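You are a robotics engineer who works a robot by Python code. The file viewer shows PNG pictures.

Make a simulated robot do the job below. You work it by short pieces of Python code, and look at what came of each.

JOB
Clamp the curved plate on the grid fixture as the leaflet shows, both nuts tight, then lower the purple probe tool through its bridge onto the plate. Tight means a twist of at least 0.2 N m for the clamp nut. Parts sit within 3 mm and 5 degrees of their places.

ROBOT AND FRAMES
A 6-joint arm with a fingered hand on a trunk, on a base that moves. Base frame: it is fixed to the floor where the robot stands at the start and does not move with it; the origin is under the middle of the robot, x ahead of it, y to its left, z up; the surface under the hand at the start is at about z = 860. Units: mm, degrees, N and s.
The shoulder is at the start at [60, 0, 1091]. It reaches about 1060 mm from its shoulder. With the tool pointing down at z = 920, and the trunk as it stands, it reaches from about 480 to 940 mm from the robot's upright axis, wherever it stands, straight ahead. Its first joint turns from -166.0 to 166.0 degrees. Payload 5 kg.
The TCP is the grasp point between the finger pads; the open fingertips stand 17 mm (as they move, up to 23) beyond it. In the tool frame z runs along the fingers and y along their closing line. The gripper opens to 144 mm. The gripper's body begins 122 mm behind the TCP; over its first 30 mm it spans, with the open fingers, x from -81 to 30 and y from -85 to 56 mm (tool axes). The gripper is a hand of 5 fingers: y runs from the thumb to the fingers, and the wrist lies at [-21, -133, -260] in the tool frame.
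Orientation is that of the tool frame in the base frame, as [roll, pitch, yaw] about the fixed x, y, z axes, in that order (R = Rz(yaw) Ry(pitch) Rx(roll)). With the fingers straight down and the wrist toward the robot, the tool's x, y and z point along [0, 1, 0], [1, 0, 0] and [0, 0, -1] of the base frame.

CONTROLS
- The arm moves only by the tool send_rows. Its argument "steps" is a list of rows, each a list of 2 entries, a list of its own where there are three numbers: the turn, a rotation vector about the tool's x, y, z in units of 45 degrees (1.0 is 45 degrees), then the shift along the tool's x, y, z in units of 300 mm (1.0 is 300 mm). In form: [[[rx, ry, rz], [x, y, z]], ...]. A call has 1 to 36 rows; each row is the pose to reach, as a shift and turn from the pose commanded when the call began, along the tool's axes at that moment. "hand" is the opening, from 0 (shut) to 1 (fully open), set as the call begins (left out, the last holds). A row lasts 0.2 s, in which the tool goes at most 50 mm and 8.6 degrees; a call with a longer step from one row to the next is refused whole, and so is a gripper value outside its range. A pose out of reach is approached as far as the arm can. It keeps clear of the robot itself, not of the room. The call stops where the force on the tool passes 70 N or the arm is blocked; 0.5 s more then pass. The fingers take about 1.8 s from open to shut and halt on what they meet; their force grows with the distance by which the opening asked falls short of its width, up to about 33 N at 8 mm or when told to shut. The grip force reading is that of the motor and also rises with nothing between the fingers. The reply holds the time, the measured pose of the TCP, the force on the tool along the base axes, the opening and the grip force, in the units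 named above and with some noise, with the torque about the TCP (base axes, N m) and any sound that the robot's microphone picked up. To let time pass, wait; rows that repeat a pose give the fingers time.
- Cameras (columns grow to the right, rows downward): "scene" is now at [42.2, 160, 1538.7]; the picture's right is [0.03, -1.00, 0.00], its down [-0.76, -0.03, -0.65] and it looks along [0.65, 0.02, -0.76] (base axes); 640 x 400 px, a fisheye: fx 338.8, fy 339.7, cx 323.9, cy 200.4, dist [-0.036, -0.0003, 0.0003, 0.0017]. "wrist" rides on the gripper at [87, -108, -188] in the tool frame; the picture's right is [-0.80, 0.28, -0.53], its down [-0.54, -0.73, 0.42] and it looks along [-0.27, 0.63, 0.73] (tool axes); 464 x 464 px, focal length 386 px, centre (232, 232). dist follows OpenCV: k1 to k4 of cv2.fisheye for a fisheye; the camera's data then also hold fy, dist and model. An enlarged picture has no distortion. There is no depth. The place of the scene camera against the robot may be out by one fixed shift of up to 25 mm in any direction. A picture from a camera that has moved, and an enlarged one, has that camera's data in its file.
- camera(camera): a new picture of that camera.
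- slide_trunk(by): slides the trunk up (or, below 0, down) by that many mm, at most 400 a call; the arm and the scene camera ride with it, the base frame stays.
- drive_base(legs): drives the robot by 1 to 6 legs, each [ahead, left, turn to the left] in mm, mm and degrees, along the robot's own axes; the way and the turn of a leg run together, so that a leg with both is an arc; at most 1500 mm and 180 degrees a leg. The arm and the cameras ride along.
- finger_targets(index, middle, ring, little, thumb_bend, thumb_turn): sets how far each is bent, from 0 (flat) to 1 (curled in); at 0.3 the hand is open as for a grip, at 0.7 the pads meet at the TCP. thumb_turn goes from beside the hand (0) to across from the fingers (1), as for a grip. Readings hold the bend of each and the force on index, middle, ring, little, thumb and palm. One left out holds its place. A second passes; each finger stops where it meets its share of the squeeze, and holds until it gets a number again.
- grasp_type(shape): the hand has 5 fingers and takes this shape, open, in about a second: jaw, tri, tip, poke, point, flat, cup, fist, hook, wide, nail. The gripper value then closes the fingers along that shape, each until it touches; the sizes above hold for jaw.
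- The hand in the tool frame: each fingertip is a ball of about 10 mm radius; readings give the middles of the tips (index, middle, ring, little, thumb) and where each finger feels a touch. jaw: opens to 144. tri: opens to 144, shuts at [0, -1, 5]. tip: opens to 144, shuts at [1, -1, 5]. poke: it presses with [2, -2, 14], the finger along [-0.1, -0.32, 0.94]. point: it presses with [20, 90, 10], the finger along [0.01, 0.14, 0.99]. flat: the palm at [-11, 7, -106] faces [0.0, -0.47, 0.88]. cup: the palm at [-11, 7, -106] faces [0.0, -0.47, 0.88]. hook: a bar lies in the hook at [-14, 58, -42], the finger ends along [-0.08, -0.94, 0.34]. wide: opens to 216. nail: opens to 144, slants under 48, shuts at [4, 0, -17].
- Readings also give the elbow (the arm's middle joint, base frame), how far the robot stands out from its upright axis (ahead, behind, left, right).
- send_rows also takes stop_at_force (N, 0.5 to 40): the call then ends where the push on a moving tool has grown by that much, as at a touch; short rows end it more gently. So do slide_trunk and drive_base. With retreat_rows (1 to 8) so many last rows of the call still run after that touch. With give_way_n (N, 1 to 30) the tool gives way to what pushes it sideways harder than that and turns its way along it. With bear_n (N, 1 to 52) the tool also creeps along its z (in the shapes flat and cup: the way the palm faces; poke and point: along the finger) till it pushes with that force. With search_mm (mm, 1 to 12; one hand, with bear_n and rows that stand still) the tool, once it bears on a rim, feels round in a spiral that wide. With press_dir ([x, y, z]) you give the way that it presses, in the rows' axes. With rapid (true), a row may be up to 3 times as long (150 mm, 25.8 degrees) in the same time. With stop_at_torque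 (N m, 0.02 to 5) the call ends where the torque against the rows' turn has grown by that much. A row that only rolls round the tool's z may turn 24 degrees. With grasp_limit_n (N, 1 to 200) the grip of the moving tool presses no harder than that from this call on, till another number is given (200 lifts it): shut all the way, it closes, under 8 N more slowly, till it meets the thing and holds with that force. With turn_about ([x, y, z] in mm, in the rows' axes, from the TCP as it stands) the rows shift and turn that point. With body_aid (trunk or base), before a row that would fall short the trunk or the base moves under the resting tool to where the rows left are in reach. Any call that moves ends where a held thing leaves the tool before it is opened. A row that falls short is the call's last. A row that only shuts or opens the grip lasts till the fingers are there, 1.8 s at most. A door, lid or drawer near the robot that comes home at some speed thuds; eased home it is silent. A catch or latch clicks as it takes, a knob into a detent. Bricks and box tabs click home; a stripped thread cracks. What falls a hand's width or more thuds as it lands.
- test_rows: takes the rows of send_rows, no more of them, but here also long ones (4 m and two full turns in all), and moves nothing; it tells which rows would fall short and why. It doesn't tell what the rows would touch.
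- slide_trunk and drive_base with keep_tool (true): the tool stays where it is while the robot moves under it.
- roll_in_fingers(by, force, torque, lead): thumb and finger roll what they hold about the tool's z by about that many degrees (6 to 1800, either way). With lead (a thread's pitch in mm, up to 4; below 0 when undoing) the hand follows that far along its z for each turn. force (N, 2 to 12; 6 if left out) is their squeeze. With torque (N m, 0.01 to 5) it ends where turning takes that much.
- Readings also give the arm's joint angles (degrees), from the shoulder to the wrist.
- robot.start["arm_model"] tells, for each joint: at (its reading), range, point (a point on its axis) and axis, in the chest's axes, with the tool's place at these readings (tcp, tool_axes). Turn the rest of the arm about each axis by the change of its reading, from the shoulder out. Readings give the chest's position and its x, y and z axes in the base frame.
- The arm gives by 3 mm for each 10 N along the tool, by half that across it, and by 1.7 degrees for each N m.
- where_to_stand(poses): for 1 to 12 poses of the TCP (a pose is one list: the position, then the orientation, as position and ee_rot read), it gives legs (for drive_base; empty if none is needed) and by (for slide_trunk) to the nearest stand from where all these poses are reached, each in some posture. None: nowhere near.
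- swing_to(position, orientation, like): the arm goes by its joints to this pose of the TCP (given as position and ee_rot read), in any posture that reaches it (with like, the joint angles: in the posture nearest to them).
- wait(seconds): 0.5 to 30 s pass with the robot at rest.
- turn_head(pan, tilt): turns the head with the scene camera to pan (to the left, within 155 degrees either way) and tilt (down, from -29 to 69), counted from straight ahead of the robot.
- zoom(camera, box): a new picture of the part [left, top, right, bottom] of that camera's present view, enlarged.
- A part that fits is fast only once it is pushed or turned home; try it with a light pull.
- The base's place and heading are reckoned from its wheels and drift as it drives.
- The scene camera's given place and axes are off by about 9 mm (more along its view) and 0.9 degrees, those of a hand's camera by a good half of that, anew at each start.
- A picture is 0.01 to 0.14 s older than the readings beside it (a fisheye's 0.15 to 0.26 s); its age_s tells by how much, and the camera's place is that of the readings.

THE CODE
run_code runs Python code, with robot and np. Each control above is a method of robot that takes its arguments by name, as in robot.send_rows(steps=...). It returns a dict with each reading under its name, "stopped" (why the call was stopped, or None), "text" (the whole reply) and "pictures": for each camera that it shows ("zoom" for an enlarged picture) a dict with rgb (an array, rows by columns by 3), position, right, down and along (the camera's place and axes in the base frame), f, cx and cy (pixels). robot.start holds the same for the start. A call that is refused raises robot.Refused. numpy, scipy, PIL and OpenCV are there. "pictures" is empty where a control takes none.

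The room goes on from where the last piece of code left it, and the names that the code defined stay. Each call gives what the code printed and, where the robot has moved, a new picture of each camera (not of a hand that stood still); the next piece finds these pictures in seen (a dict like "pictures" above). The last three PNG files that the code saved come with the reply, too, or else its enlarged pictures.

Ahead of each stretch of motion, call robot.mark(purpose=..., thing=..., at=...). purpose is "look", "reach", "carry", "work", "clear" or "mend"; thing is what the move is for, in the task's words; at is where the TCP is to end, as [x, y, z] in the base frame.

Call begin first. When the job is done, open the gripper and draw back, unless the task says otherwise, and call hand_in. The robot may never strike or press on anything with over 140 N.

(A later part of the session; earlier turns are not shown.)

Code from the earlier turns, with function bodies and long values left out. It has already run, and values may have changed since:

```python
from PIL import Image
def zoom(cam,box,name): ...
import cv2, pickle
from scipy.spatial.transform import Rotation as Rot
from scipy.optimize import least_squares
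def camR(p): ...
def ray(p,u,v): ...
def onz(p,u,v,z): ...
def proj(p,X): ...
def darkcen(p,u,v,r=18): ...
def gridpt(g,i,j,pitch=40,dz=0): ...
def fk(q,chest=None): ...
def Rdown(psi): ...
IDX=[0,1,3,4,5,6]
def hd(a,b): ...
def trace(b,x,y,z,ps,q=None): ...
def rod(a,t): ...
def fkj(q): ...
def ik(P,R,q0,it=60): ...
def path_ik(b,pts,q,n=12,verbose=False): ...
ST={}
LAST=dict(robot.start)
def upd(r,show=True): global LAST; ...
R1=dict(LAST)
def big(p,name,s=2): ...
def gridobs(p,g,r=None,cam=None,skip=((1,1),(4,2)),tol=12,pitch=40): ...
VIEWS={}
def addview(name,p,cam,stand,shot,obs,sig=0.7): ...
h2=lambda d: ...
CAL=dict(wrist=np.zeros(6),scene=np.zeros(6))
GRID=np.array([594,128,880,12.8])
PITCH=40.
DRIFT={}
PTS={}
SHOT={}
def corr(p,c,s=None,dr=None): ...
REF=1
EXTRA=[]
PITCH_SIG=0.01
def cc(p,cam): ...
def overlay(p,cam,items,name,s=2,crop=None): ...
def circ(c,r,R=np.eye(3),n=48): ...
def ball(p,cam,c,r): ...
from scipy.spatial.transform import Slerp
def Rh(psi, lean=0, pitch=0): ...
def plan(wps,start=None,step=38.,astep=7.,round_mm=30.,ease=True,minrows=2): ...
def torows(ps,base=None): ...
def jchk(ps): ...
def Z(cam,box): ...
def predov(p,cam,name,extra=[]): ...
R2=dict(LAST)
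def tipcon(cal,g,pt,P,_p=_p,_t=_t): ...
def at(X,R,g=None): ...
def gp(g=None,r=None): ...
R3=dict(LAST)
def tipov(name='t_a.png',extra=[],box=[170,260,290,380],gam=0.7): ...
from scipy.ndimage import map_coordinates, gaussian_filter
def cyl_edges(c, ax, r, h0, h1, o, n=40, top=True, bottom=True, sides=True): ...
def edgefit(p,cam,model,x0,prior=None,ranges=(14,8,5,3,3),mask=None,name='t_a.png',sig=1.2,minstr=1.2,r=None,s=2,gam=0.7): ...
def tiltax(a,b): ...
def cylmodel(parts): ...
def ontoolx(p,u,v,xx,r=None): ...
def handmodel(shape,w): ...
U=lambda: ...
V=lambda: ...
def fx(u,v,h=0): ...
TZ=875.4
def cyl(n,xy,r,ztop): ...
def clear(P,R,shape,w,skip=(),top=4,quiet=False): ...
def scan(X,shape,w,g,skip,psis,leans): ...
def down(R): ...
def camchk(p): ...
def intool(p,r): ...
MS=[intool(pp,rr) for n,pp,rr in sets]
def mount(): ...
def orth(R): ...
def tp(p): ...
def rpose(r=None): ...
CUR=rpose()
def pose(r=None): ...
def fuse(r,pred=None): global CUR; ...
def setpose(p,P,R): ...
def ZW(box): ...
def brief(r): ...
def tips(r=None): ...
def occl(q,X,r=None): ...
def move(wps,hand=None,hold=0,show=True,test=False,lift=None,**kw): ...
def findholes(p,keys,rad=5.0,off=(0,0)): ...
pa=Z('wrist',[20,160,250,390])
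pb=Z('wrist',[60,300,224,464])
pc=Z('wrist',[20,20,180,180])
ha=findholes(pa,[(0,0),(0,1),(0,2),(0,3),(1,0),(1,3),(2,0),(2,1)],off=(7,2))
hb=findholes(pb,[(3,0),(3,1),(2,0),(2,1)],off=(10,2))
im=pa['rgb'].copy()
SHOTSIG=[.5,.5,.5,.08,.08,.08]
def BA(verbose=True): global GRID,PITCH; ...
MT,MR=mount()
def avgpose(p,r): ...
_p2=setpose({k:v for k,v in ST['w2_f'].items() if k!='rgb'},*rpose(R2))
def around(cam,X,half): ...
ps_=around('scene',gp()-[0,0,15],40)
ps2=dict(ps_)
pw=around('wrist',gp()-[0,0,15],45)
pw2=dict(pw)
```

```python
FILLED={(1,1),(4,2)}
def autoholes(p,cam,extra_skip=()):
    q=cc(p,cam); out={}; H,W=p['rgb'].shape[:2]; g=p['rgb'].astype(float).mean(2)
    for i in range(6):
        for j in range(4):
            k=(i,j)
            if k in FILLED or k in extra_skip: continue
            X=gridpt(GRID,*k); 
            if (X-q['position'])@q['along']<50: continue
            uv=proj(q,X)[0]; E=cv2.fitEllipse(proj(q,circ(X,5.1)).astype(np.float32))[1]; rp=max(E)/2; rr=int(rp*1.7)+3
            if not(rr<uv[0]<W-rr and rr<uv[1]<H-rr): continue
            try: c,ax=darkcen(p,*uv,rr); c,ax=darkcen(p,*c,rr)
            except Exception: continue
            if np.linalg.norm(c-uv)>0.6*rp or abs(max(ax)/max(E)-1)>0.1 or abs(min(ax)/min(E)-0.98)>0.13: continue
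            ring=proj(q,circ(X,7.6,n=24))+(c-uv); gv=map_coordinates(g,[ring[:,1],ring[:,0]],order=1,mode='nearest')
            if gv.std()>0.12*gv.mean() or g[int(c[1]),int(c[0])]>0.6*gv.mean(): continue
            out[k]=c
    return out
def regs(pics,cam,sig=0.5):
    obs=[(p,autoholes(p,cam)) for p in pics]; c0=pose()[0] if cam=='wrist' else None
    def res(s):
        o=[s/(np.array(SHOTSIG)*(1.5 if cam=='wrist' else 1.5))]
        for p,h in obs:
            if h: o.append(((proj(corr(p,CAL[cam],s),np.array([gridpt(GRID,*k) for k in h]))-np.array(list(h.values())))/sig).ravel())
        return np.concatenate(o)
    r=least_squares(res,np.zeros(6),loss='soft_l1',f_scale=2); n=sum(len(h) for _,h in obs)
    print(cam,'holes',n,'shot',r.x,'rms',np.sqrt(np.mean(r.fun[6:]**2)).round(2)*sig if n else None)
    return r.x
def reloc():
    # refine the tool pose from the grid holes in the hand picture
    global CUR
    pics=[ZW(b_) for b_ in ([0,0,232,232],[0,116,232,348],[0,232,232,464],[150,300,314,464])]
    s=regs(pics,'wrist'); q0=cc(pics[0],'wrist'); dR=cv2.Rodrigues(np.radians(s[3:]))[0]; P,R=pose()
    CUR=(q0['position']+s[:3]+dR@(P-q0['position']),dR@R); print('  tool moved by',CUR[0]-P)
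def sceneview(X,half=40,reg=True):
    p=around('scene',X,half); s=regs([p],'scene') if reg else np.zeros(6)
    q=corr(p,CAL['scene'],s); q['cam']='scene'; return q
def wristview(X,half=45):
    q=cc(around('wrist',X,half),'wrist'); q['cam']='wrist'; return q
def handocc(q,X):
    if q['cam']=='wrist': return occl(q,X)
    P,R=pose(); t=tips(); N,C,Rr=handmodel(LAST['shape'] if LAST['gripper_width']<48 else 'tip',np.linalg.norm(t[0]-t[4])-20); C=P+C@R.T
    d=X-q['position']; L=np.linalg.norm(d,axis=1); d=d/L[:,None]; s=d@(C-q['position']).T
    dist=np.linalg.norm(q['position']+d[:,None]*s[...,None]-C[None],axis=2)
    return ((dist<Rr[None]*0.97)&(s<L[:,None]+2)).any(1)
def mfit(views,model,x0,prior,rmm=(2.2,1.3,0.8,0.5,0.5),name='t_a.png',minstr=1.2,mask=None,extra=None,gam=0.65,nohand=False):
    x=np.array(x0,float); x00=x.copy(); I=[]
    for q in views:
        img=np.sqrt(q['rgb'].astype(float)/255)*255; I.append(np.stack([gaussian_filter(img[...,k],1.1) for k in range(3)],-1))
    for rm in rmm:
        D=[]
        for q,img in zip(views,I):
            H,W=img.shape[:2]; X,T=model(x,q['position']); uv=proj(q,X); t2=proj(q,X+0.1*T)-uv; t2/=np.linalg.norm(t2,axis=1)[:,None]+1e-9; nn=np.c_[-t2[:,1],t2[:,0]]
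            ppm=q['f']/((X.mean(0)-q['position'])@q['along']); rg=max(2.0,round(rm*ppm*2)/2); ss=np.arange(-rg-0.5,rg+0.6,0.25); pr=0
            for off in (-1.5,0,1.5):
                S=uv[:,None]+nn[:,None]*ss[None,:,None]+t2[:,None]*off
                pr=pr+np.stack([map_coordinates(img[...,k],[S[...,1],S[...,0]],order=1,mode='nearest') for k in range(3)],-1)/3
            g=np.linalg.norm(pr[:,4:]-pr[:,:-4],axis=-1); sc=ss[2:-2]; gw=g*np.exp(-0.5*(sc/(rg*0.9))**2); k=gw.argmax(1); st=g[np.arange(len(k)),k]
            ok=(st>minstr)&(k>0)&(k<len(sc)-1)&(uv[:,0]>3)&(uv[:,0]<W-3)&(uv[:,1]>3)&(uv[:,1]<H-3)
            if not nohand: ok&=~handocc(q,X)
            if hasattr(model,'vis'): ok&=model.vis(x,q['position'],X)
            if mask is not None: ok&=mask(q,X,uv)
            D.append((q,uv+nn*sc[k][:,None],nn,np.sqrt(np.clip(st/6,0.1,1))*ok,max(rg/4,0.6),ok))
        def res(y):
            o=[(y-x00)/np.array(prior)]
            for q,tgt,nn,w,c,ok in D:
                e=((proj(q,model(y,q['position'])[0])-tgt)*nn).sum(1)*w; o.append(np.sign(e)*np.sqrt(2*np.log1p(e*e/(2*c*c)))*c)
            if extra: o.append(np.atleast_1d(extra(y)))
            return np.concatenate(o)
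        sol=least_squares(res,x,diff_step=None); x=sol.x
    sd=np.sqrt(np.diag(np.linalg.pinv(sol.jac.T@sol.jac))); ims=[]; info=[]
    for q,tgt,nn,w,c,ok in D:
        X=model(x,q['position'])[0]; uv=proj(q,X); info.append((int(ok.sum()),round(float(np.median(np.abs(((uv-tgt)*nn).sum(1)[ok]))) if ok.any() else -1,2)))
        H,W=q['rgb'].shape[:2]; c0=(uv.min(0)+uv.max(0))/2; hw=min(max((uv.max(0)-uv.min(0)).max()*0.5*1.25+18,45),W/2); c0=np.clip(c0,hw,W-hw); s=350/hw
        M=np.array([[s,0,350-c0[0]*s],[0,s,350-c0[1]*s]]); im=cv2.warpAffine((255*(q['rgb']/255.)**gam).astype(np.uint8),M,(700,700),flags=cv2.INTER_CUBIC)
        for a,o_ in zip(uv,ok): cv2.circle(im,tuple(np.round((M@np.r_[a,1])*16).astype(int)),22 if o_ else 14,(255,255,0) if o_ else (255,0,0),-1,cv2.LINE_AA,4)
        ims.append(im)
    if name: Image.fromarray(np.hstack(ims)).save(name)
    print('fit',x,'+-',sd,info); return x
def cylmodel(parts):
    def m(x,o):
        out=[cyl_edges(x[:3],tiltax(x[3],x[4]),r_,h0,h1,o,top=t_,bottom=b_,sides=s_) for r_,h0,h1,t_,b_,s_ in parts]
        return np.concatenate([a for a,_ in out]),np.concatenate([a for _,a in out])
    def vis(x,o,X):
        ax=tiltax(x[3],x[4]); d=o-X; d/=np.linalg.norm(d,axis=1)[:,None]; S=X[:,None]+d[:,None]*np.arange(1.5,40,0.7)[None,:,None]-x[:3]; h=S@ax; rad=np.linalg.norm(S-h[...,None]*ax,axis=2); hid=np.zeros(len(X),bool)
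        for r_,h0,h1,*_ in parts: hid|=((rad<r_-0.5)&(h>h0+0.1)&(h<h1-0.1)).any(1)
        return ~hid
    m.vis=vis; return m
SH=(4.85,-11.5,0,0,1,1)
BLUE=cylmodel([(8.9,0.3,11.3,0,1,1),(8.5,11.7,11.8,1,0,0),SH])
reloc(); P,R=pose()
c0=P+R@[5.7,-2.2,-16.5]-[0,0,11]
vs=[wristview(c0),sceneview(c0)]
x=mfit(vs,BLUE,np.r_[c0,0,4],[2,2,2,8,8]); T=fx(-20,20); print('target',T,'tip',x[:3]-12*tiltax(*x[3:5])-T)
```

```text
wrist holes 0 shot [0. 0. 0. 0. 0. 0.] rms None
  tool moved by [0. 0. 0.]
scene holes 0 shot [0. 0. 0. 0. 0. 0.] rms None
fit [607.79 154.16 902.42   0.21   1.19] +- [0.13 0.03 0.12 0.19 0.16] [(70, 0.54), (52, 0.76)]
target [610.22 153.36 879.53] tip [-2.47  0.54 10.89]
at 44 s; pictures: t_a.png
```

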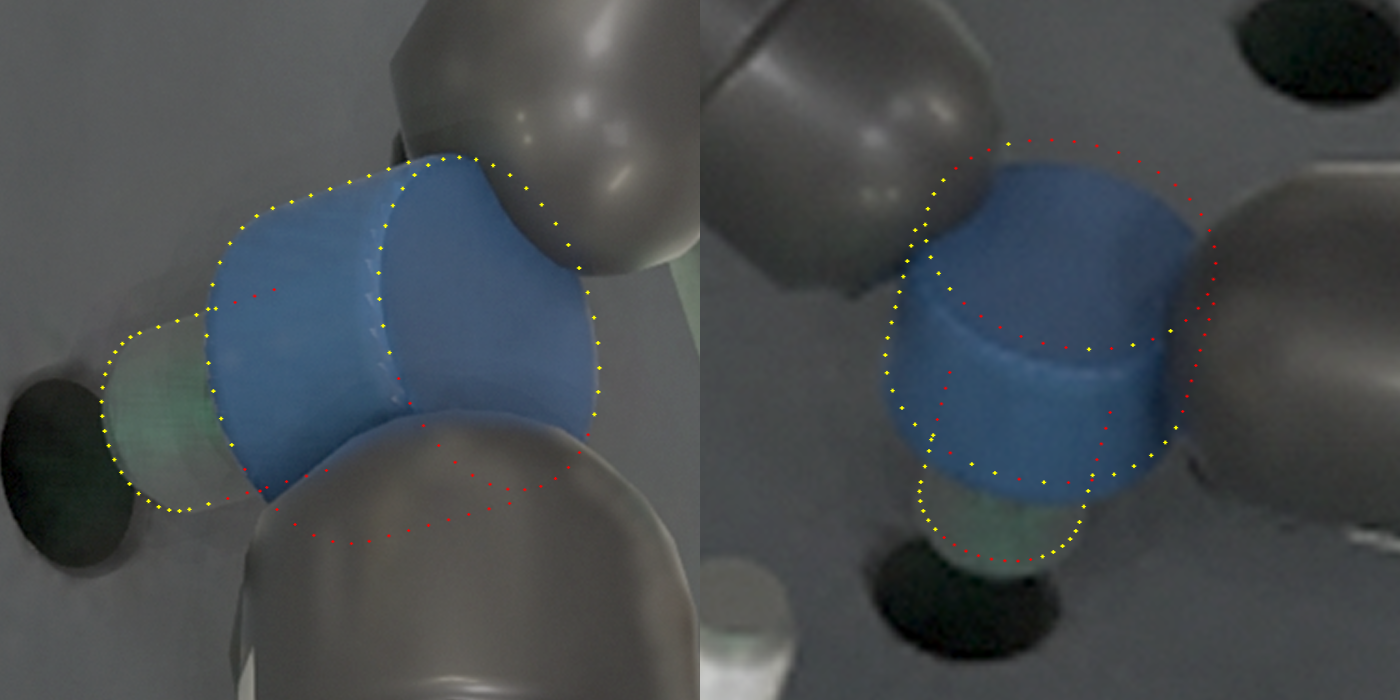

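```python
def dbg(p,cam):
    q=cc(p,cam); H,W=p['rgb'].shape[:2]; g=p['rgb'].astype(float).mean(2)
    for i in range(6):
        for j in range(4):
            k=(i,j); X=gridpt(GRID,*k); uv=proj(q,X)[0]; E=cv2.fitEllipse(proj(q,circ(X,5.1)).astype(np.float32))[1]; rp=max(E)/2; rr=int(rp*1.7)+3
            if not(rr<uv[0]<W-rr and rr<uv[1]<H-rr): continue
            try: c,ax=darkcen(p,*uv,rr); c,ax=darkcen(p,*c,rr)
            except Exception as e: print(k,e); continue
            ring=proj(q,circ(X,7.6,n=24))+(c-uv); gv=map_coordinates(g,[ring[:,1],ring[:,0]],order=1,mode='nearest')
            print(k,c-uv,np.round([max(ax)/max(E),min(ax)/min(E),gv.std()/gv.mean(),g[int(c[1]),int(c[0])]/gv.mean()],2))
dbg(ZW([0,116,232,348]),'wrist'); dbg(ps_,'scene')
```

```text
(0, 0) [2.81 1.96] [1.12 1.06 0.03 0.08]
(0, 1) [2.15 1.38] [1.14 1.04 0.02 0.12]
(0, 2) [1.95 0.64] [1.13 1.06 0.03 0.1 ]
(0, 3) [1.84 0.45] [1.14 1.08 0.03 0.13]
(1, 0) [3.47 1.68] [1.14 1.06 0.03 0.04]
(1, 1) [16.43 12.15] [1.48 0.86 0.68 0.37]
(1, 2) [3.71 3.8 ] [0.87 1.1  0.62 0.08]
(2, 2) [2.79 1.29] [1.21 1.03 0.11 0.09]
(0, 1) [-0.65  1.23] [1.13 1.07 0.02 0.1 ]
(0, 2) [-0.95  1.14] [1.16 1.05 0.03 0.08]
(1, 0) [-0.76  1.29] [1.12 1.06 0.03 0.12]
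(1, 1) [  4.31 -18.49] [1.89 1.68 0.71 2.41]
(1, 2) [-1.24  1.13] [1.16 1.05 0.03 0.13]
(1, 3) [-0.94  1.17] [1.13 1.05 0.03 0.13]
(2, 0) [-0.83  1.37] [1.12 1.05 0.04 0.13]
(2, 1) [-0.62  1.48] [1.12 1.04 0.03 0.12]
(2, 2) [-1.54  2.29] [1.24 0.93 0.06 0.11]
(2, 3) [-3.27  9.18] [2.41 1.   0.27 0.73]
(3, 0) [-0.66  1.2 ] [1.13 1.08 0.03 0.08]
(3, 1) [-0.68  1.23] [1.12 1.06 0.04 0.1 ]
(3, 2) [ 10.8  -16.26] [1.49 1.68 0.32 2.19]
(3, 3) [-0.21  0.77] [1.11 1.1  0.03 0.05]
(4, 1) [-0.69  1.1 ] [1.14 1.07 0.02 0.1 ]
(4, 2) [-6.4   3.43] [2.11 2.18 0.68 2.15]
(4, 3) [ 21.75 -39.84] [2.15 1.78 0.3  1.1 ]
(5, 3) [12.3   0.72] [0.72 0.44 0.43 0.05]
at 44 s; pictures: 134_zoom.png
```

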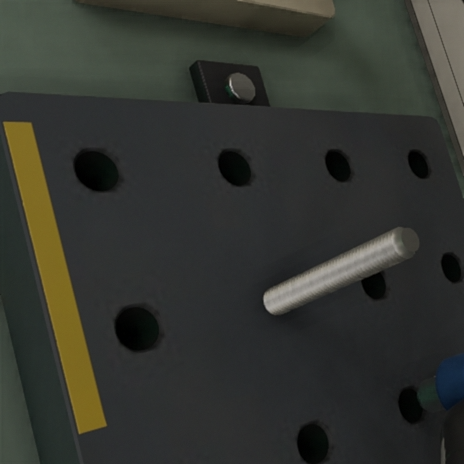

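```python
def autoholes(p,cam,extra_skip=()):
    q=cc(p,cam); out={}; H,W=p['rgb'].shape[:2]; g=p['rgb'].astype(float).mean(2)
    for i in range(6):
        for j in range(4):
            k=(i,j)
            if k in FILLED or k in extra_skip: continue
            X=gridpt(GRID,*k)
            if (X-q['position'])@q['along']<50: continue
            uv=proj(q,X)[0]; E=cv2.fitEllipse(proj(q,circ(X,5.1)).astype(np.float32))[1]; rp=max(E)/2; rr=int(rp*1.8)+3
            if not(rr<uv[0]<W-rr and rr<uv[1]<H-rr): continue
            try: c,ax=darkcen(p,*uv,rr); c,ax=darkcen(p,*c,rr)
            except Exception: continue
            if np.linalg.norm(c-uv)>0.8*rp or abs(max(ax)/max(E)-1.12)>0.06 or abs(min(ax)/min(E)-1.05)>0.07: continue
            ring=proj(q,circ(X,7.8,n=24))+(c-uv); gv=map_coordinates(g,[ring[:,1],ring[:,0]],order=1,mode='nearest')
            if gv.std()>0.09*gv.mean() or g[int(c[1]),int(c[0])]>0.5*gv.mean(): continue
            out[k]=c
    return out
reloc(); P,R=pose()
c0=P+R@[5.7,-2.2,-16.5]-[0,0,11]
vs=[wristview(c0),sceneview(c0)]
x=mfit(vs,BLUE,np.r_[c0,0,2],[2,2,2,8,8]); T=fx(-20,20); print('target',T,'tip',x[:3]-12*tiltax(*x[3:5])-T, 'in tool',R.T@(x[:3]+[0,0,11]-P))
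```

```text
wrist holes 14 shot [-0.46  0.41 -0.25  0.07  0.08 -0.11] rms 0.14
  tool moved by [-0.63  0.27 -0.47]
scene holes 11 shot [ 0.35 -0.24 -0.13  0.   -0.01 -0.01] rms 0.19
fit [606.72 154.34 902.43   0.13   1.26] +- [0.11 0.03 0.1  0.17 0.16] [(70, 0.74), (85, 0.27)]
target [610.22 153.36 879.53] tip [-3.54  0.72 10.9 ] in tool [  5.93  -1.87 -16.76]
at 44 s; pictures: t_a.png
```

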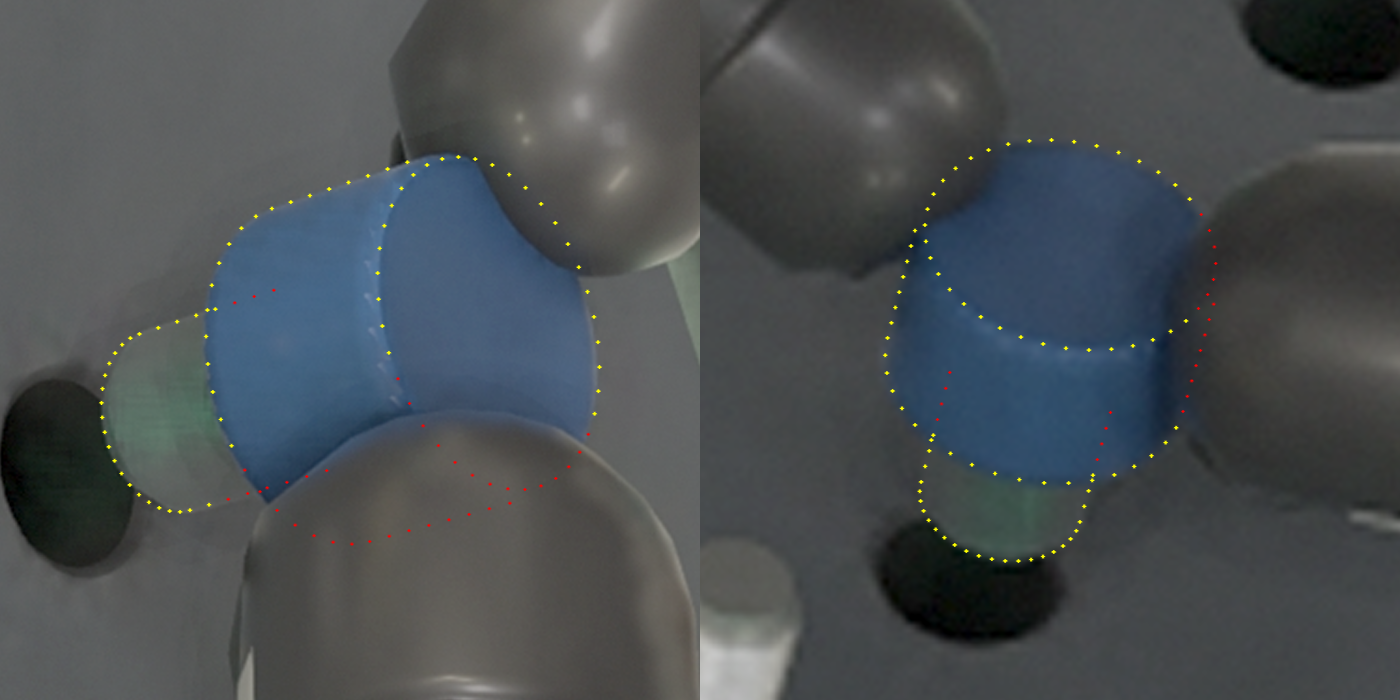

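```python
def held(x):
    P,R=pose(); return R.T@(x[:3]-P), R.T@tiltax(*x[3:5])
def upright(R,axt):
    a=R@axt; v=np.cross(a,[0,0,1.]); s=np.linalg.norm(v)
    return rod(v/s,np.arcsin(s))@R if s>1e-6 else R
def insert(x,T,hs,f=6,step=4,fix=True,hold=0,**kw):
    # bring the part's reference point over T at heights hs (upright), ending at a touch
    g,axt=held(x); R=pose()[1]; R=upright(R,axt) if fix else R
    r=move([at(T+[0,0,h],R,g) for h in hs],step=step,round_mm=2,stop_at_force=f,hold=hold,**kw)
    P,R=pose(); print('   part at',P+R@g-T); return r
r=insert(x,T,[15,0.2])
P,R=pose(); g,axt=R.T@(x[:3]-P),None
vs=[wristview(T),sceneview(T)]
x=mfit(vs,BLUE,np.r_[T,0,0],[2,2,2,8,8]); print(x[:3]-T)
```

```text
t 46.2 pos [621.5, 149.0, 888.6] F [-1.3, -0.3, 0.6] T [-0.01, 0.02, 0.02] w 10.6 gf 12.0 ff [9.4, 0.0, 0.1, 0.1, 9.5, 0.0]
   | touch: [[5.3, 6.7, -15.8], -, -, -, [4.3, -10.5, -18.0]]
   | stopped in row 7: the force on the tool changed by as much as was asked; the commanded pose now lies on the row's line, as far along as the tool got
   rows 9 miss [ 1.44 -1.11 12.46] [ 0.05 -0.25  0.04] q [20.2, -4.6, 0.0, 131.4, 44.9, 51.8, -134.7]
   part at [ 1.42 -1.12 12.62]
scene holes 10 shot [ 0.07  0.07 -0.17 -0.01 -0.03 -0.02] rms 0.165
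fit [609.02 155.15 880.95   8.15  -6.74] +- [0.2  0.08 0.16 0.34 0.41] [(37, 1.22), (51, 0.5)]
[-1.2   1.79  1.41]
at 46 s; pictures: scene, wrist, t_a.png
```

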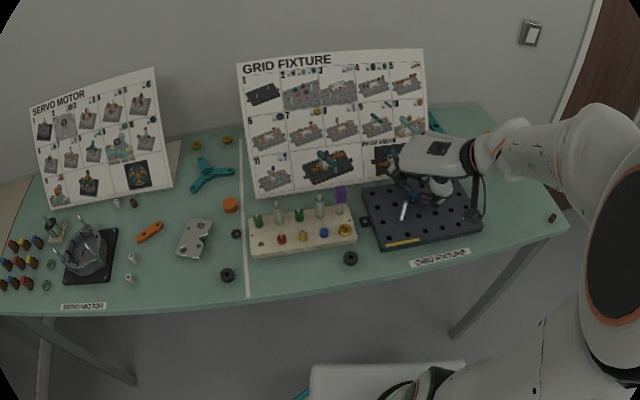

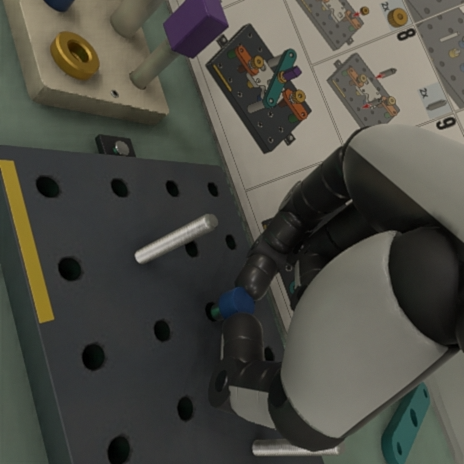

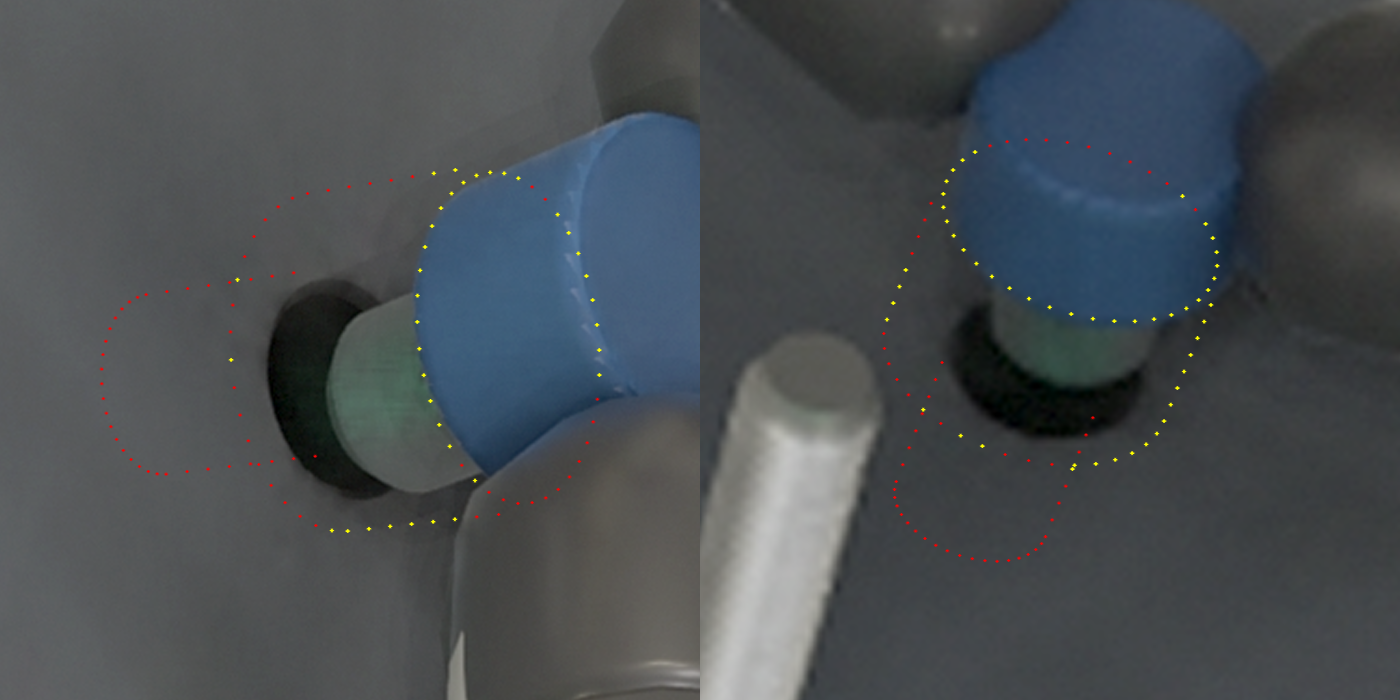

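```python
HG=np.array([5.93,-1.87,-16.76])
def look(model,c0,tilt=(0,0),prior=(2,2,2,8,8),T=None,tip=0,half=45,scene=True,rl=True,**kw):
    P0=pose()[0]
    if rl: reloc()
    c0=np.array(c0)+pose()[0]-P0
    vs=[wristview(c0,half)]+([sceneview(c0,reg=rl)] if scene else [])
    x=mfit(vs,model,np.r_[c0,tilt],prior,**kw); P,R=pose()
    if T is not None: print('  ref-T',x[:3]-T,'tip-T',x[:3]+tip*tiltax(*x[3:5])-T,'in tool',R.T@(x[:3]-P))
    return x
P,R=pose()
x=look(BLUE,P+R@HG-[0,0,11],T=T,tip=-12)
```

```text
wrist holes 14 shot [-0.04  0.03 -0.15 -0.15  0.08  0.01] rms 0.16
  tool moved by [-0.24 -0.33 -0.46]
scene holes 10 shot [ 0.11  0.01 -0.19 -0.01 -0.03 -0.02] rms 0.18
fit [611.08 152.79 893.48  -3.83   2.92] +- [0.1  0.02 0.09 0.16 0.15] [(77, 0.77), (87, 0.27)]
  ref-T [ 0.86 -0.57 13.94] tip-T [ 1.66 -1.18  1.99] in tool [ 9.03 -1.88 -8.  ]
at 46 s; pictures: t_a.png
```

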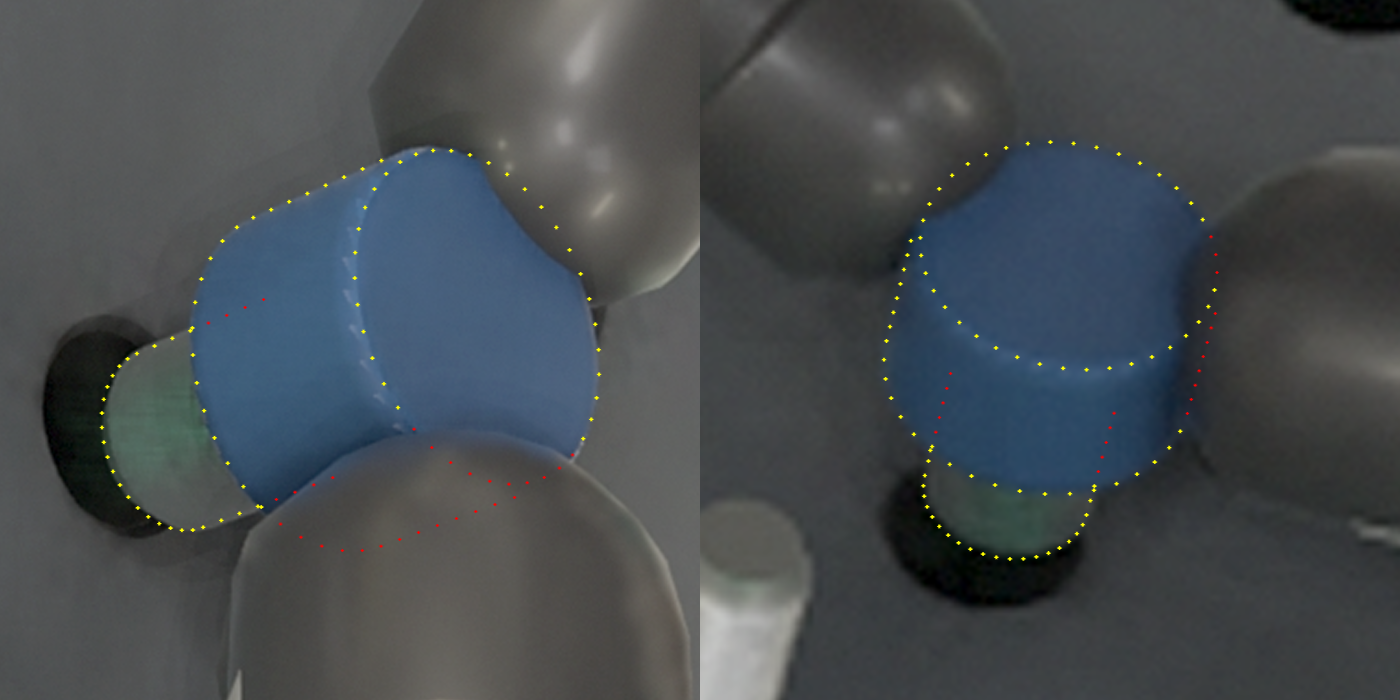

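```python
g,axt=held(x); RU=upright(pose()[1],axt)
r=move([at(T+[0,0,15],RU,g)],step=3)
P,R=pose(); x=look(BLUE,P+R@g,T=T,tip=-12)
```

```text
t 47.7 pos [619.6, 150.8, 888.8] F [0.1, 0.3, -1.0] T [-0.04, -0.03, 0.02] w 10.6 gf 11.8 ff [10.4, 0.0, 0.1, 0.1, 10.3, 0.0]
   | touch: [[6.1, 7.2, -17.1], -, -, -, [4.7, -9.7, -18.5]]
   rows 3 miss [-0.21  0.63  0.24] [ 0.12 -0.01  0.06] q [21.0, -2.1, 0.0, 128.3, 40.6, 56.8, -131.1]
wrist holes 14 shot [-0.31  0.7   0.53 -0.06  0.08 -0.01] rms 0.175
  tool moved by [-0.54  0.51  0.25]
scene holes 9 shot [ 0.1   0.02 -0.13 -0.01 -0.03 -0.02] rms 0.155
fit [608.92 154.48 895.53  -0.17  -0.78] +- [0.09 0.03 0.09 0.15 0.15] [(77, 0.7), (88, 0.27)]
  ref-T [-1.31  1.12 16.  ] tip-T [-1.27  1.28  4.  ] in tool [ 9.4  -2.16 -8.59]
at 48 s; pictures: scene, wrist, t_a.png
```

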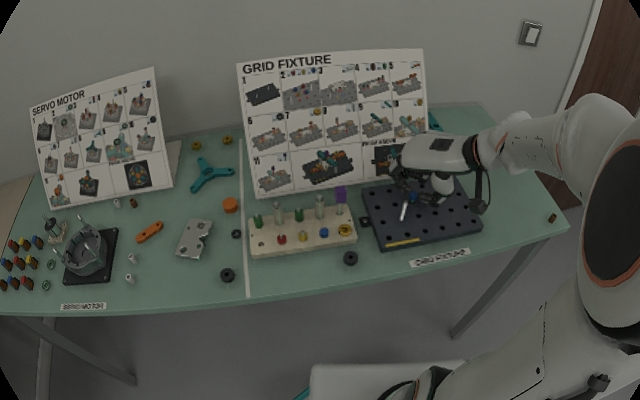

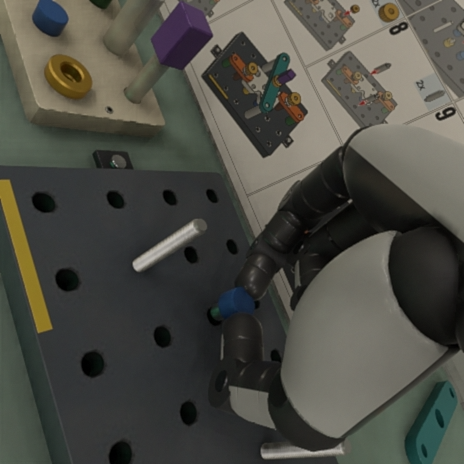

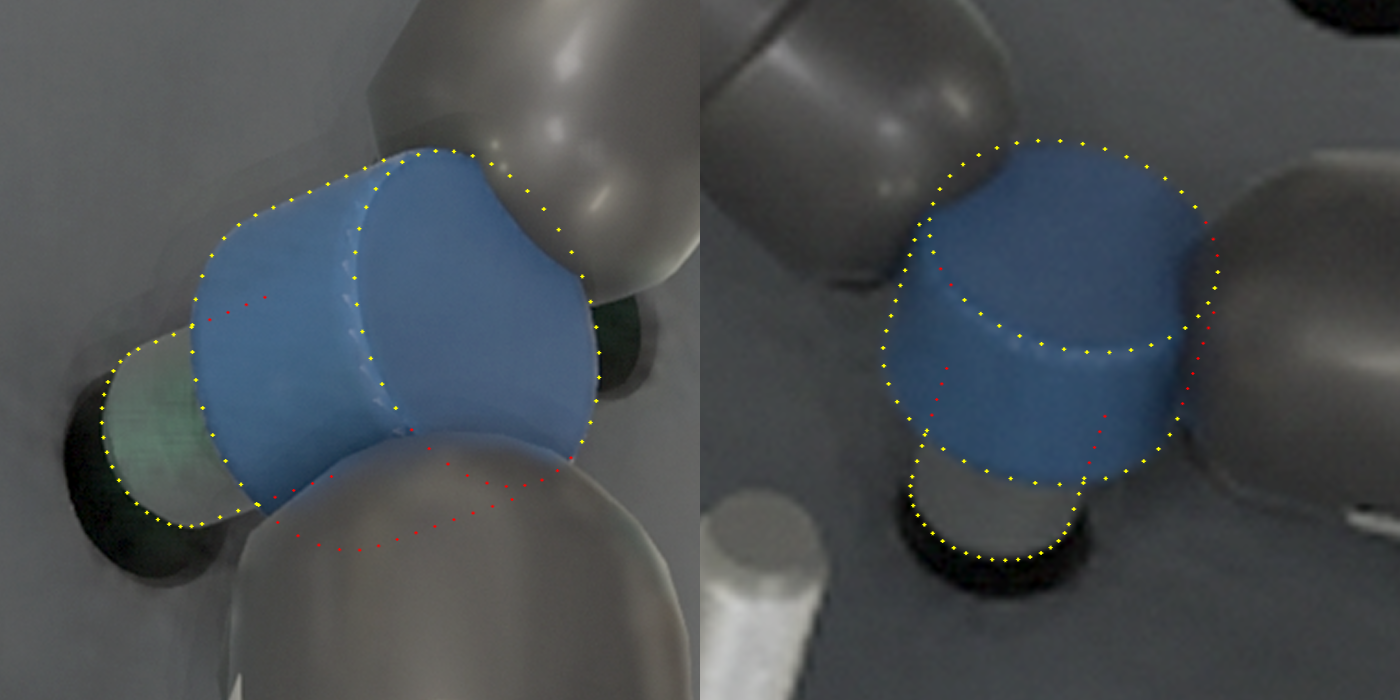

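```python
g,axt=held(x); P,R=pose(); x0=x.copy()
r=move([(P+[0.8,-0.75,-2.2],R)],step=2)
P,R=pose(); x=look(BLUE,P+R@g,T=T,tip=-12); print('went',x[:3]-x0[:3])
```

```text
t 48.7 pos [619.4, 149.6, 886.0] F [0.9, -0.4, 0.3] T [0.01, -0.02, -0.03] w 10.6 gf 12.1 ff [10.4, 0.0, 0.0, 0.0, 10.3, 0.1]
   | touch: [[6.1, 6.4, -17.0], -, -, -, [5.4, -10.2, -18.5]]
   rows 4 miss [-0.33 -0.16 -0.31] [ 0.05 -0.02  0.07] q [21.0, -1.7, 0.0, 128.3, 40.9, 56.6, -131.5]
wrist holes 16 shot [ 0.32  0.6   0.08 -0.06  0.06 -0.07] rms 0.21
  tool moved by [ 0.2   0.24 -0.13]
scene holes 9 shot [ 0.12 -0.   -0.21 -0.01 -0.03 -0.02] rms 0.145
fit [609.02 153.65 893.4   -0.17  -0.8 ] +- [0.09 0.03 0.09 0.16 0.15] [(77, 0.75), (90, 0.29)]
  ref-T [-1.21  0.29 13.87] tip-T [-1.17  0.45  1.87] in tool [ 9.68 -2.57 -9.18]
went [ 0.1  -0.83 -2.13]
at 49 s; pictures: scene, wrist, t_a.png
```

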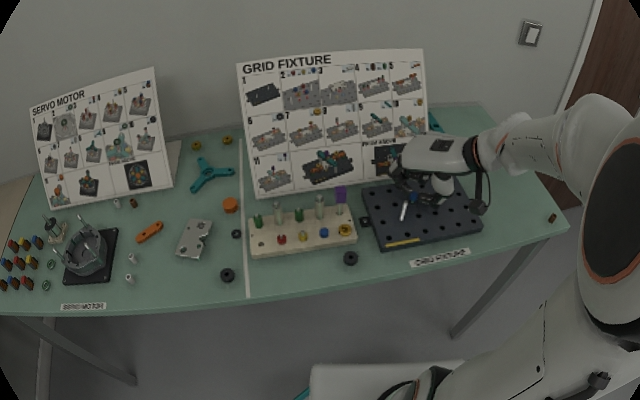

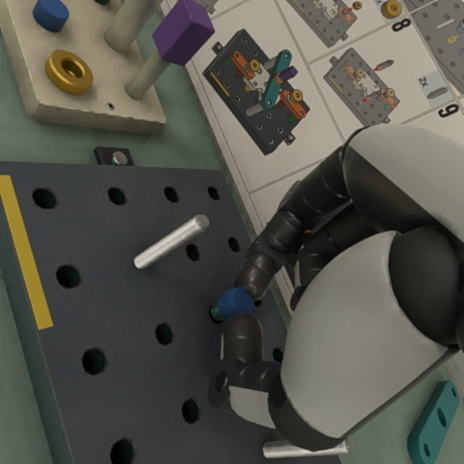

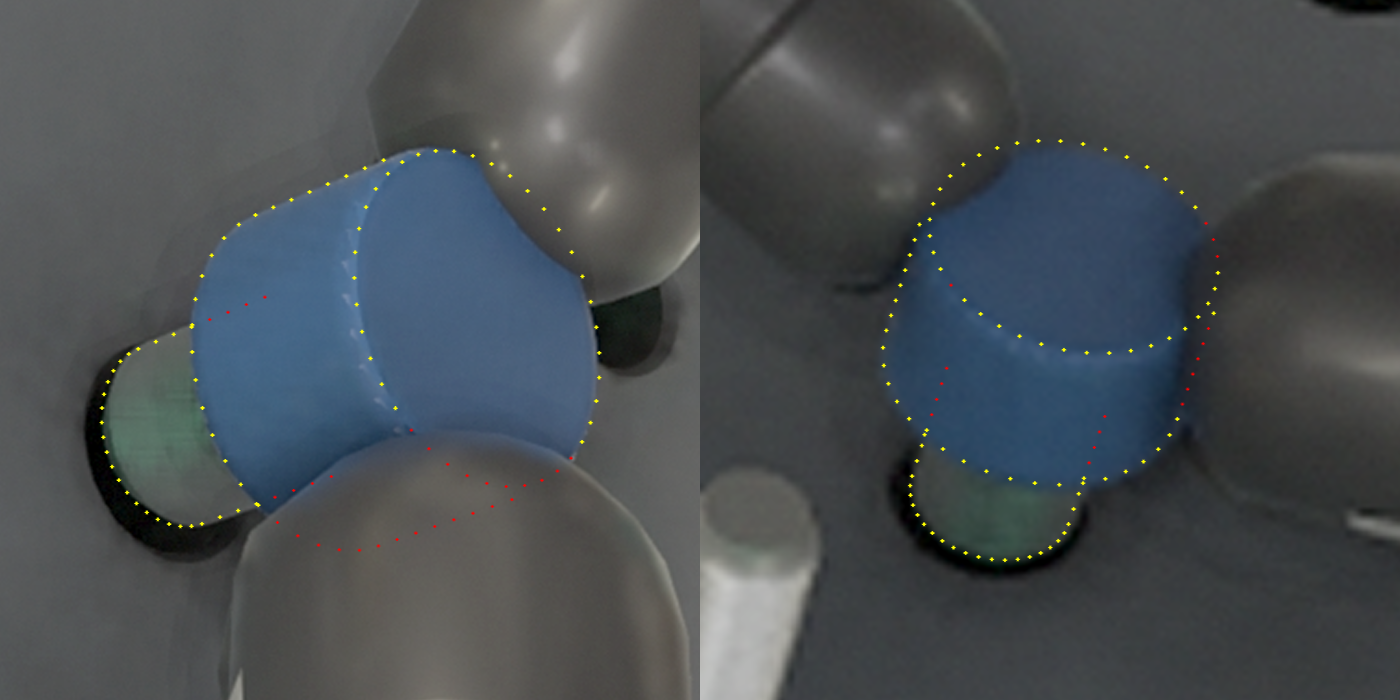

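```python
P,R=pose(); x0=x.copy()
r=move([(P+[0.9,-0.35,-0.6],R),(P+[0.9,-0.35,-13.2],R)],step=3,round_mm=0.5,stop_at_force=5)
P,R=pose(); x=look(BLUE,P+R@g,T=T,tip=-12); print('went',x[:3]-x0[:3])
```

```text
t 50.4 pos [621.1, 150.0, 875.2] F [0.4, 2.0, 3.3] T [0.0, 0.05, -0.02] w 11.1 gf 11.7 ff [13.5, 0.1, 0.0, 0.0, 13.1, 0.1]
   | touch: [[6.5, 6.7, -15.0], -, -, -, [4.5, -11.7, -16.7]]
   rows 7 miss [0.13 0.17 1.11] [ 0.12 -0.03 -0.02] q [21.1, -0.4, 0.0, 128.8, 42.6, 55.5, -133.2]
wrist holes 12 shot [-0.14 -0.43  0.87 -0.1  -0.01 -0.02] rms 0.18
  tool moved by [-0.1  -0.78  0.84]
scene holes 9 shot [ 0.18  0.08 -0.27 -0.01 -0.04 -0.05] rms 0.19
fit [610.8  153.   881.29   0.94   0.36] +- [0.11 0.04 0.1  0.26 0.26] [(56, 0.96), (88, 0.39)]
  ref-T [ 0.57 -0.37  1.76] tip-T [  0.38  -0.44 -10.24] in tool [ 9.31 -1.92 -8.2 ]
went [  1.78  -0.65 -12.11]
at 50 s; pictures: scene, wrist, t_a.png
```

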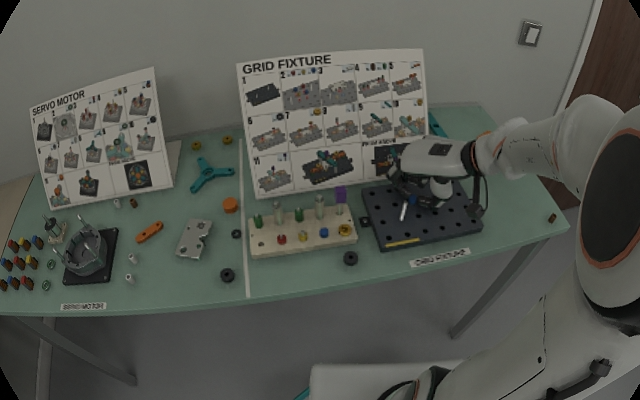

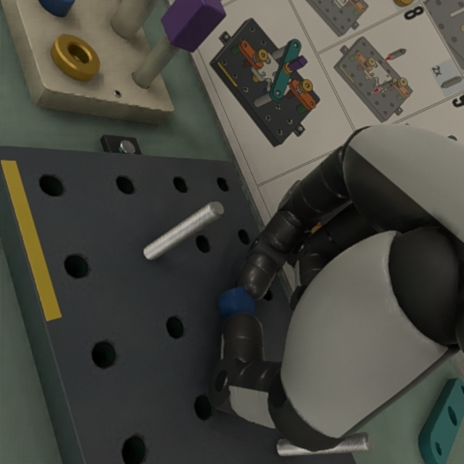

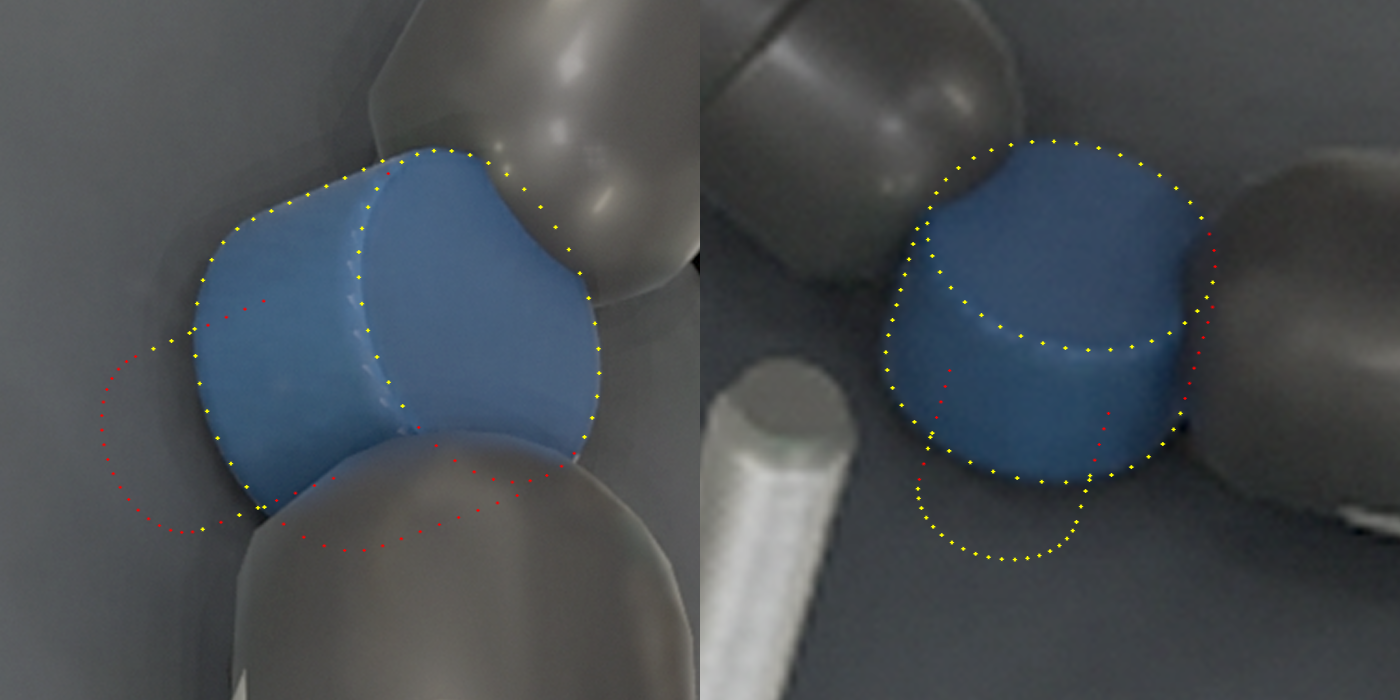

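```python
cyl('blueB',T,9,GRID[2]+13); FILLED.add((2,2)); cyl('studL',fx(-60,-20),4,GRID[2]+54.5); cyl('studR',fx(60,20),4,GRID[2]+54.5)
def qat(P,R,dz=0,q0=None):
    q=np.array(q0 if q0 is not None else LAST['joint angles']); C=np.array(LAST['chest position'])+[0,0,dz]; A=np.array(LAST['chest axes']).T; P0,Rs=pose(); sl=Slerp([0,1],Rot.from_matrix(np.array([Rs,R])))
    for t in np.linspace(0,1,12)[1:]: q,e=ik(A.T@(P0*(1-t)+P*t-C),A.T@sl(t).as_matrix(),q,25)
    return np.r_[q[IDX],e].round()
for n,sk,opts in (('red',('red',),((70,27),(-45,0))),('yel',('red','yel'),((68,18),(68,25))),('blue2',('red','yel','blue2'),((68,30),))):
    for ps_,ln in opts:
        PR=at(np.r_[PTS[n][:2],TZ+12],Rh(ps_,ln,3.5)); print(n,ps_,ln,clear(*PR,'nail',26,sk,quiet=True),[qat(*PR,dz) for dz in (0,-70)])
for n,(u,v) in (('red',(20,20)),):
    for ps_ in (43,50,58,65,73):
        PR=at(fx(u,v,13),Rh(ps_,27,3.5)); print(n,ps_,clear(*PR,'nail',26,quiet=True),[qat(*PR,dz) for dz in (0,-70)])
```

```text
red 70 27 (3.1, 'yel', 'th0') [array([ -33.,  -19.,  147.,   60.,    8., -108.,   27.]), array([-33., -27., 143.,  16.,  20., -70.,   0.])]
red -45 0 (4.8, 'yel', 'idx0') [array([-56.,   3., 125., -66.,  81., 101.,   0.]), array([-56.,  -2., 120., -68.,  91.,  90.,   0.])]
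yel 68 18 (3.7, 'blue2', 'th0') [array([ -20.,  -18.,  146.,   53.,   26., -112.,    0.]), array([-20., -25., 141.,  31.,  35., -92.,   0.])]
yel 68 25 (4.1, 'blue2', 'th0') [array([ -24.,  -21.,  147.,   60.,   16., -115.,   40.]), array([-24., -28., 144.,  27.,  26., -86.,   0.])]
blue2 68 30 (1.6, 'bush', 'th0') [array([ -18.,  -26.,  147.,   68.,   18., -132.,   89.]), array([ -18.,  -32.,  147.,   35.,   27., -101.,    6.])]
red 43 (14.7, 'studR', 'ring0') [array([  18.,  -11.,  141.,   66.,   28., -141.,    0.]), array([  18.,  -17.,  136.,   44.,   35., -119.,    0.])]
red 50 (11.5, 'blueB', 'idx0') [array([  21.,   -9.,  139.,   62.,   37., -148.,    0.]), array([  21.,  -15.,  134.,   45.,   43., -131.,    0.])]
red 58 (7.3, 'blueB', 'idx0') [array([  23.,   -6.,  136.,   57.,   46., -156.,    0.]), array([  23.,  -12.,  131.,   43.,   52., -142.,    0.])]
red 65 (3.7, 'blueB', 'idx0') [array([  25.,   -3.,  133.,   51.,   53., -161.,    0.]), array([  25.,   -9.,  129.,   41.,   60., -150.,    0.])]
red 73 (0.1, 'blueB', 'idx0') [array([  27.,    0.,  130.,   45.,   61., -168.,    0.]), array([  27.,   -6.,  125.,   37.,   68., -159.,    0.])]
at 50 s; pictures: none, as the robot has not moved
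```

```python
robot.mark(purpose='clear',thing='blue support pin',at=[621,150,940])
r=move([],lift=[0,1,6,18,40],hand=0.19)
robot.mark(purpose='reach',thing='red locating pin',at=[512,420,875])
G=np.array([4.0,-1.5,-17.0]); RP=Rh(70,27,3.5); b=PTS['red']
wps=[(pose()[0]+[-25,40,45],None),at([b[0],b[1],997],RP)]
ps=move(wps,test=True); print(min(clear(P_,R_,'nail',26,quiet=True) for P_,R_ in ps))
r=move(wps)
clear(*at([b[0],b[1],912],RP),'nail',26)
r=upd(robot.slide_trunk(by=-85)); fuse(r); print(gp(),r['joint angles'])
```

```text
t 53.1 pos [619.5, 149.0, 914.6] F [0.0, 0.7, 0.5] T [0.02, 0.0, 0.02] w 30.2 gf 0.0 ff [0.0, 0.0, 0.1, 0.1, 0.0, 0.1]
   rows 5 miss [-0.68 -0.02 -0.16] [ 0.08 -0.05  0.  ] q [21.2, -4.2, 0.0, 126.6, 37.1, 59.6, -128.1]
11 every row is in reach
q min [ -33.  -29.  127.    9.   28. -126.    0.] max [ 20.  -6. 139.  36.  60. -66.   0.] end [-33. -29. 139.   9.  28. -66.   0.]
(28.9, 'studL', 'th0')
t 55.8 pos [517.0, 422.0, 984.2] F [-0.3, 0.5, -0.4] T [-0.01, -0.01, -0.04] w 28.7 gf 0.0 ff [0.0, 0.0, 0.1, 0.0, 0.0, 0.0]
   rows 11 miss [0.69 0.   0.21] [-0.19 -0.14 -0.02] q [-33.9, -29.0, 0.0, 139.0, 7.3, 27.3, -63.9]
[(14.3, 'red_', 'th0'), (15.1, 'yel_', 'th0'), (17.6, 'red', 'th0'), (18.6, 'yel', 'th0')]
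t 57.4 pos [517.0, 422.2, 898.9] F [0.1, -0.6, -0.3] T [0.02, 0.02, -0.02] w 28.7 gf 0.1 ff [0.0, 0.0, 0.0, 0.0, 0.0, 0.1]
[505.53 423.73 912.07] [-33.7, -29.0, 0.0, 139.0, 8.1, 27.3, -64.7]
at 57 s; pictures: scene, wrist
```

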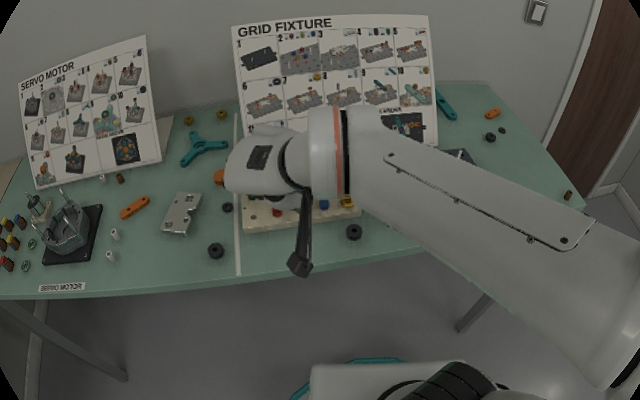

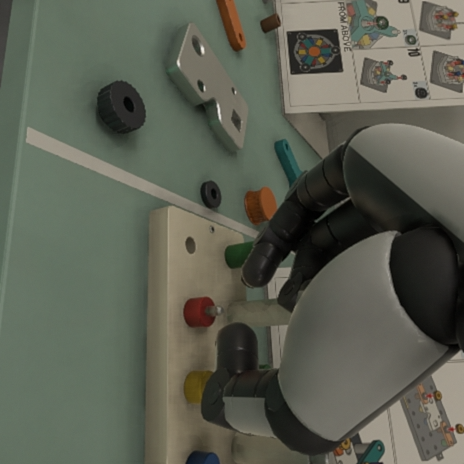

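```python
BODY=[(8.9,0.3,11.3,0,1,1),(8.5,11.7,11.8,1,0,0)]
REDP=[(2.95,12,20.5,0,1,1),(2.2,21.4,21.5,1,0,0)]; YELP=[(4.4,12,20.5,0,1,1),(3.6,21.4,21.5,1,0,0)]
RED=cylmodel(BODY+REDP+[SH]); RED0=cylmodel(BODY+REDP); YEL=cylmodel(BODY+YELP+[SH]); YEL0=cylmodel(BODY+YELP); BLUE0=cylmodel(BODY)
x=look(RED0,[b[0],b[1],TZ],prior=(2,2,.25,.5,.5),rl=False,scene=False)
print(LAST['fingertips'],gp())
p=ZW([200,230,340,370]); p['rgb']=(255*(p['rgb']/255.)**0.6).astype(np.uint8); big(p,'t_b.png')
```

```text
fit [504.33 422.44 875.5    0.12   0.2 ] +- [0.22 0.08 0.16 0.21 0.16] [(138, 0.51)]
[[2.8, 24.1, -15.9], [-11.9, -4.4, -68.3], [-35.4, -9.7, -79.0], [-52.5, -12.1, -87.7], [2.9, -25.3, -17.6]] [505.53 423.73 912.07]
at 57 s; pictures: t_a.png, t_b.png
```

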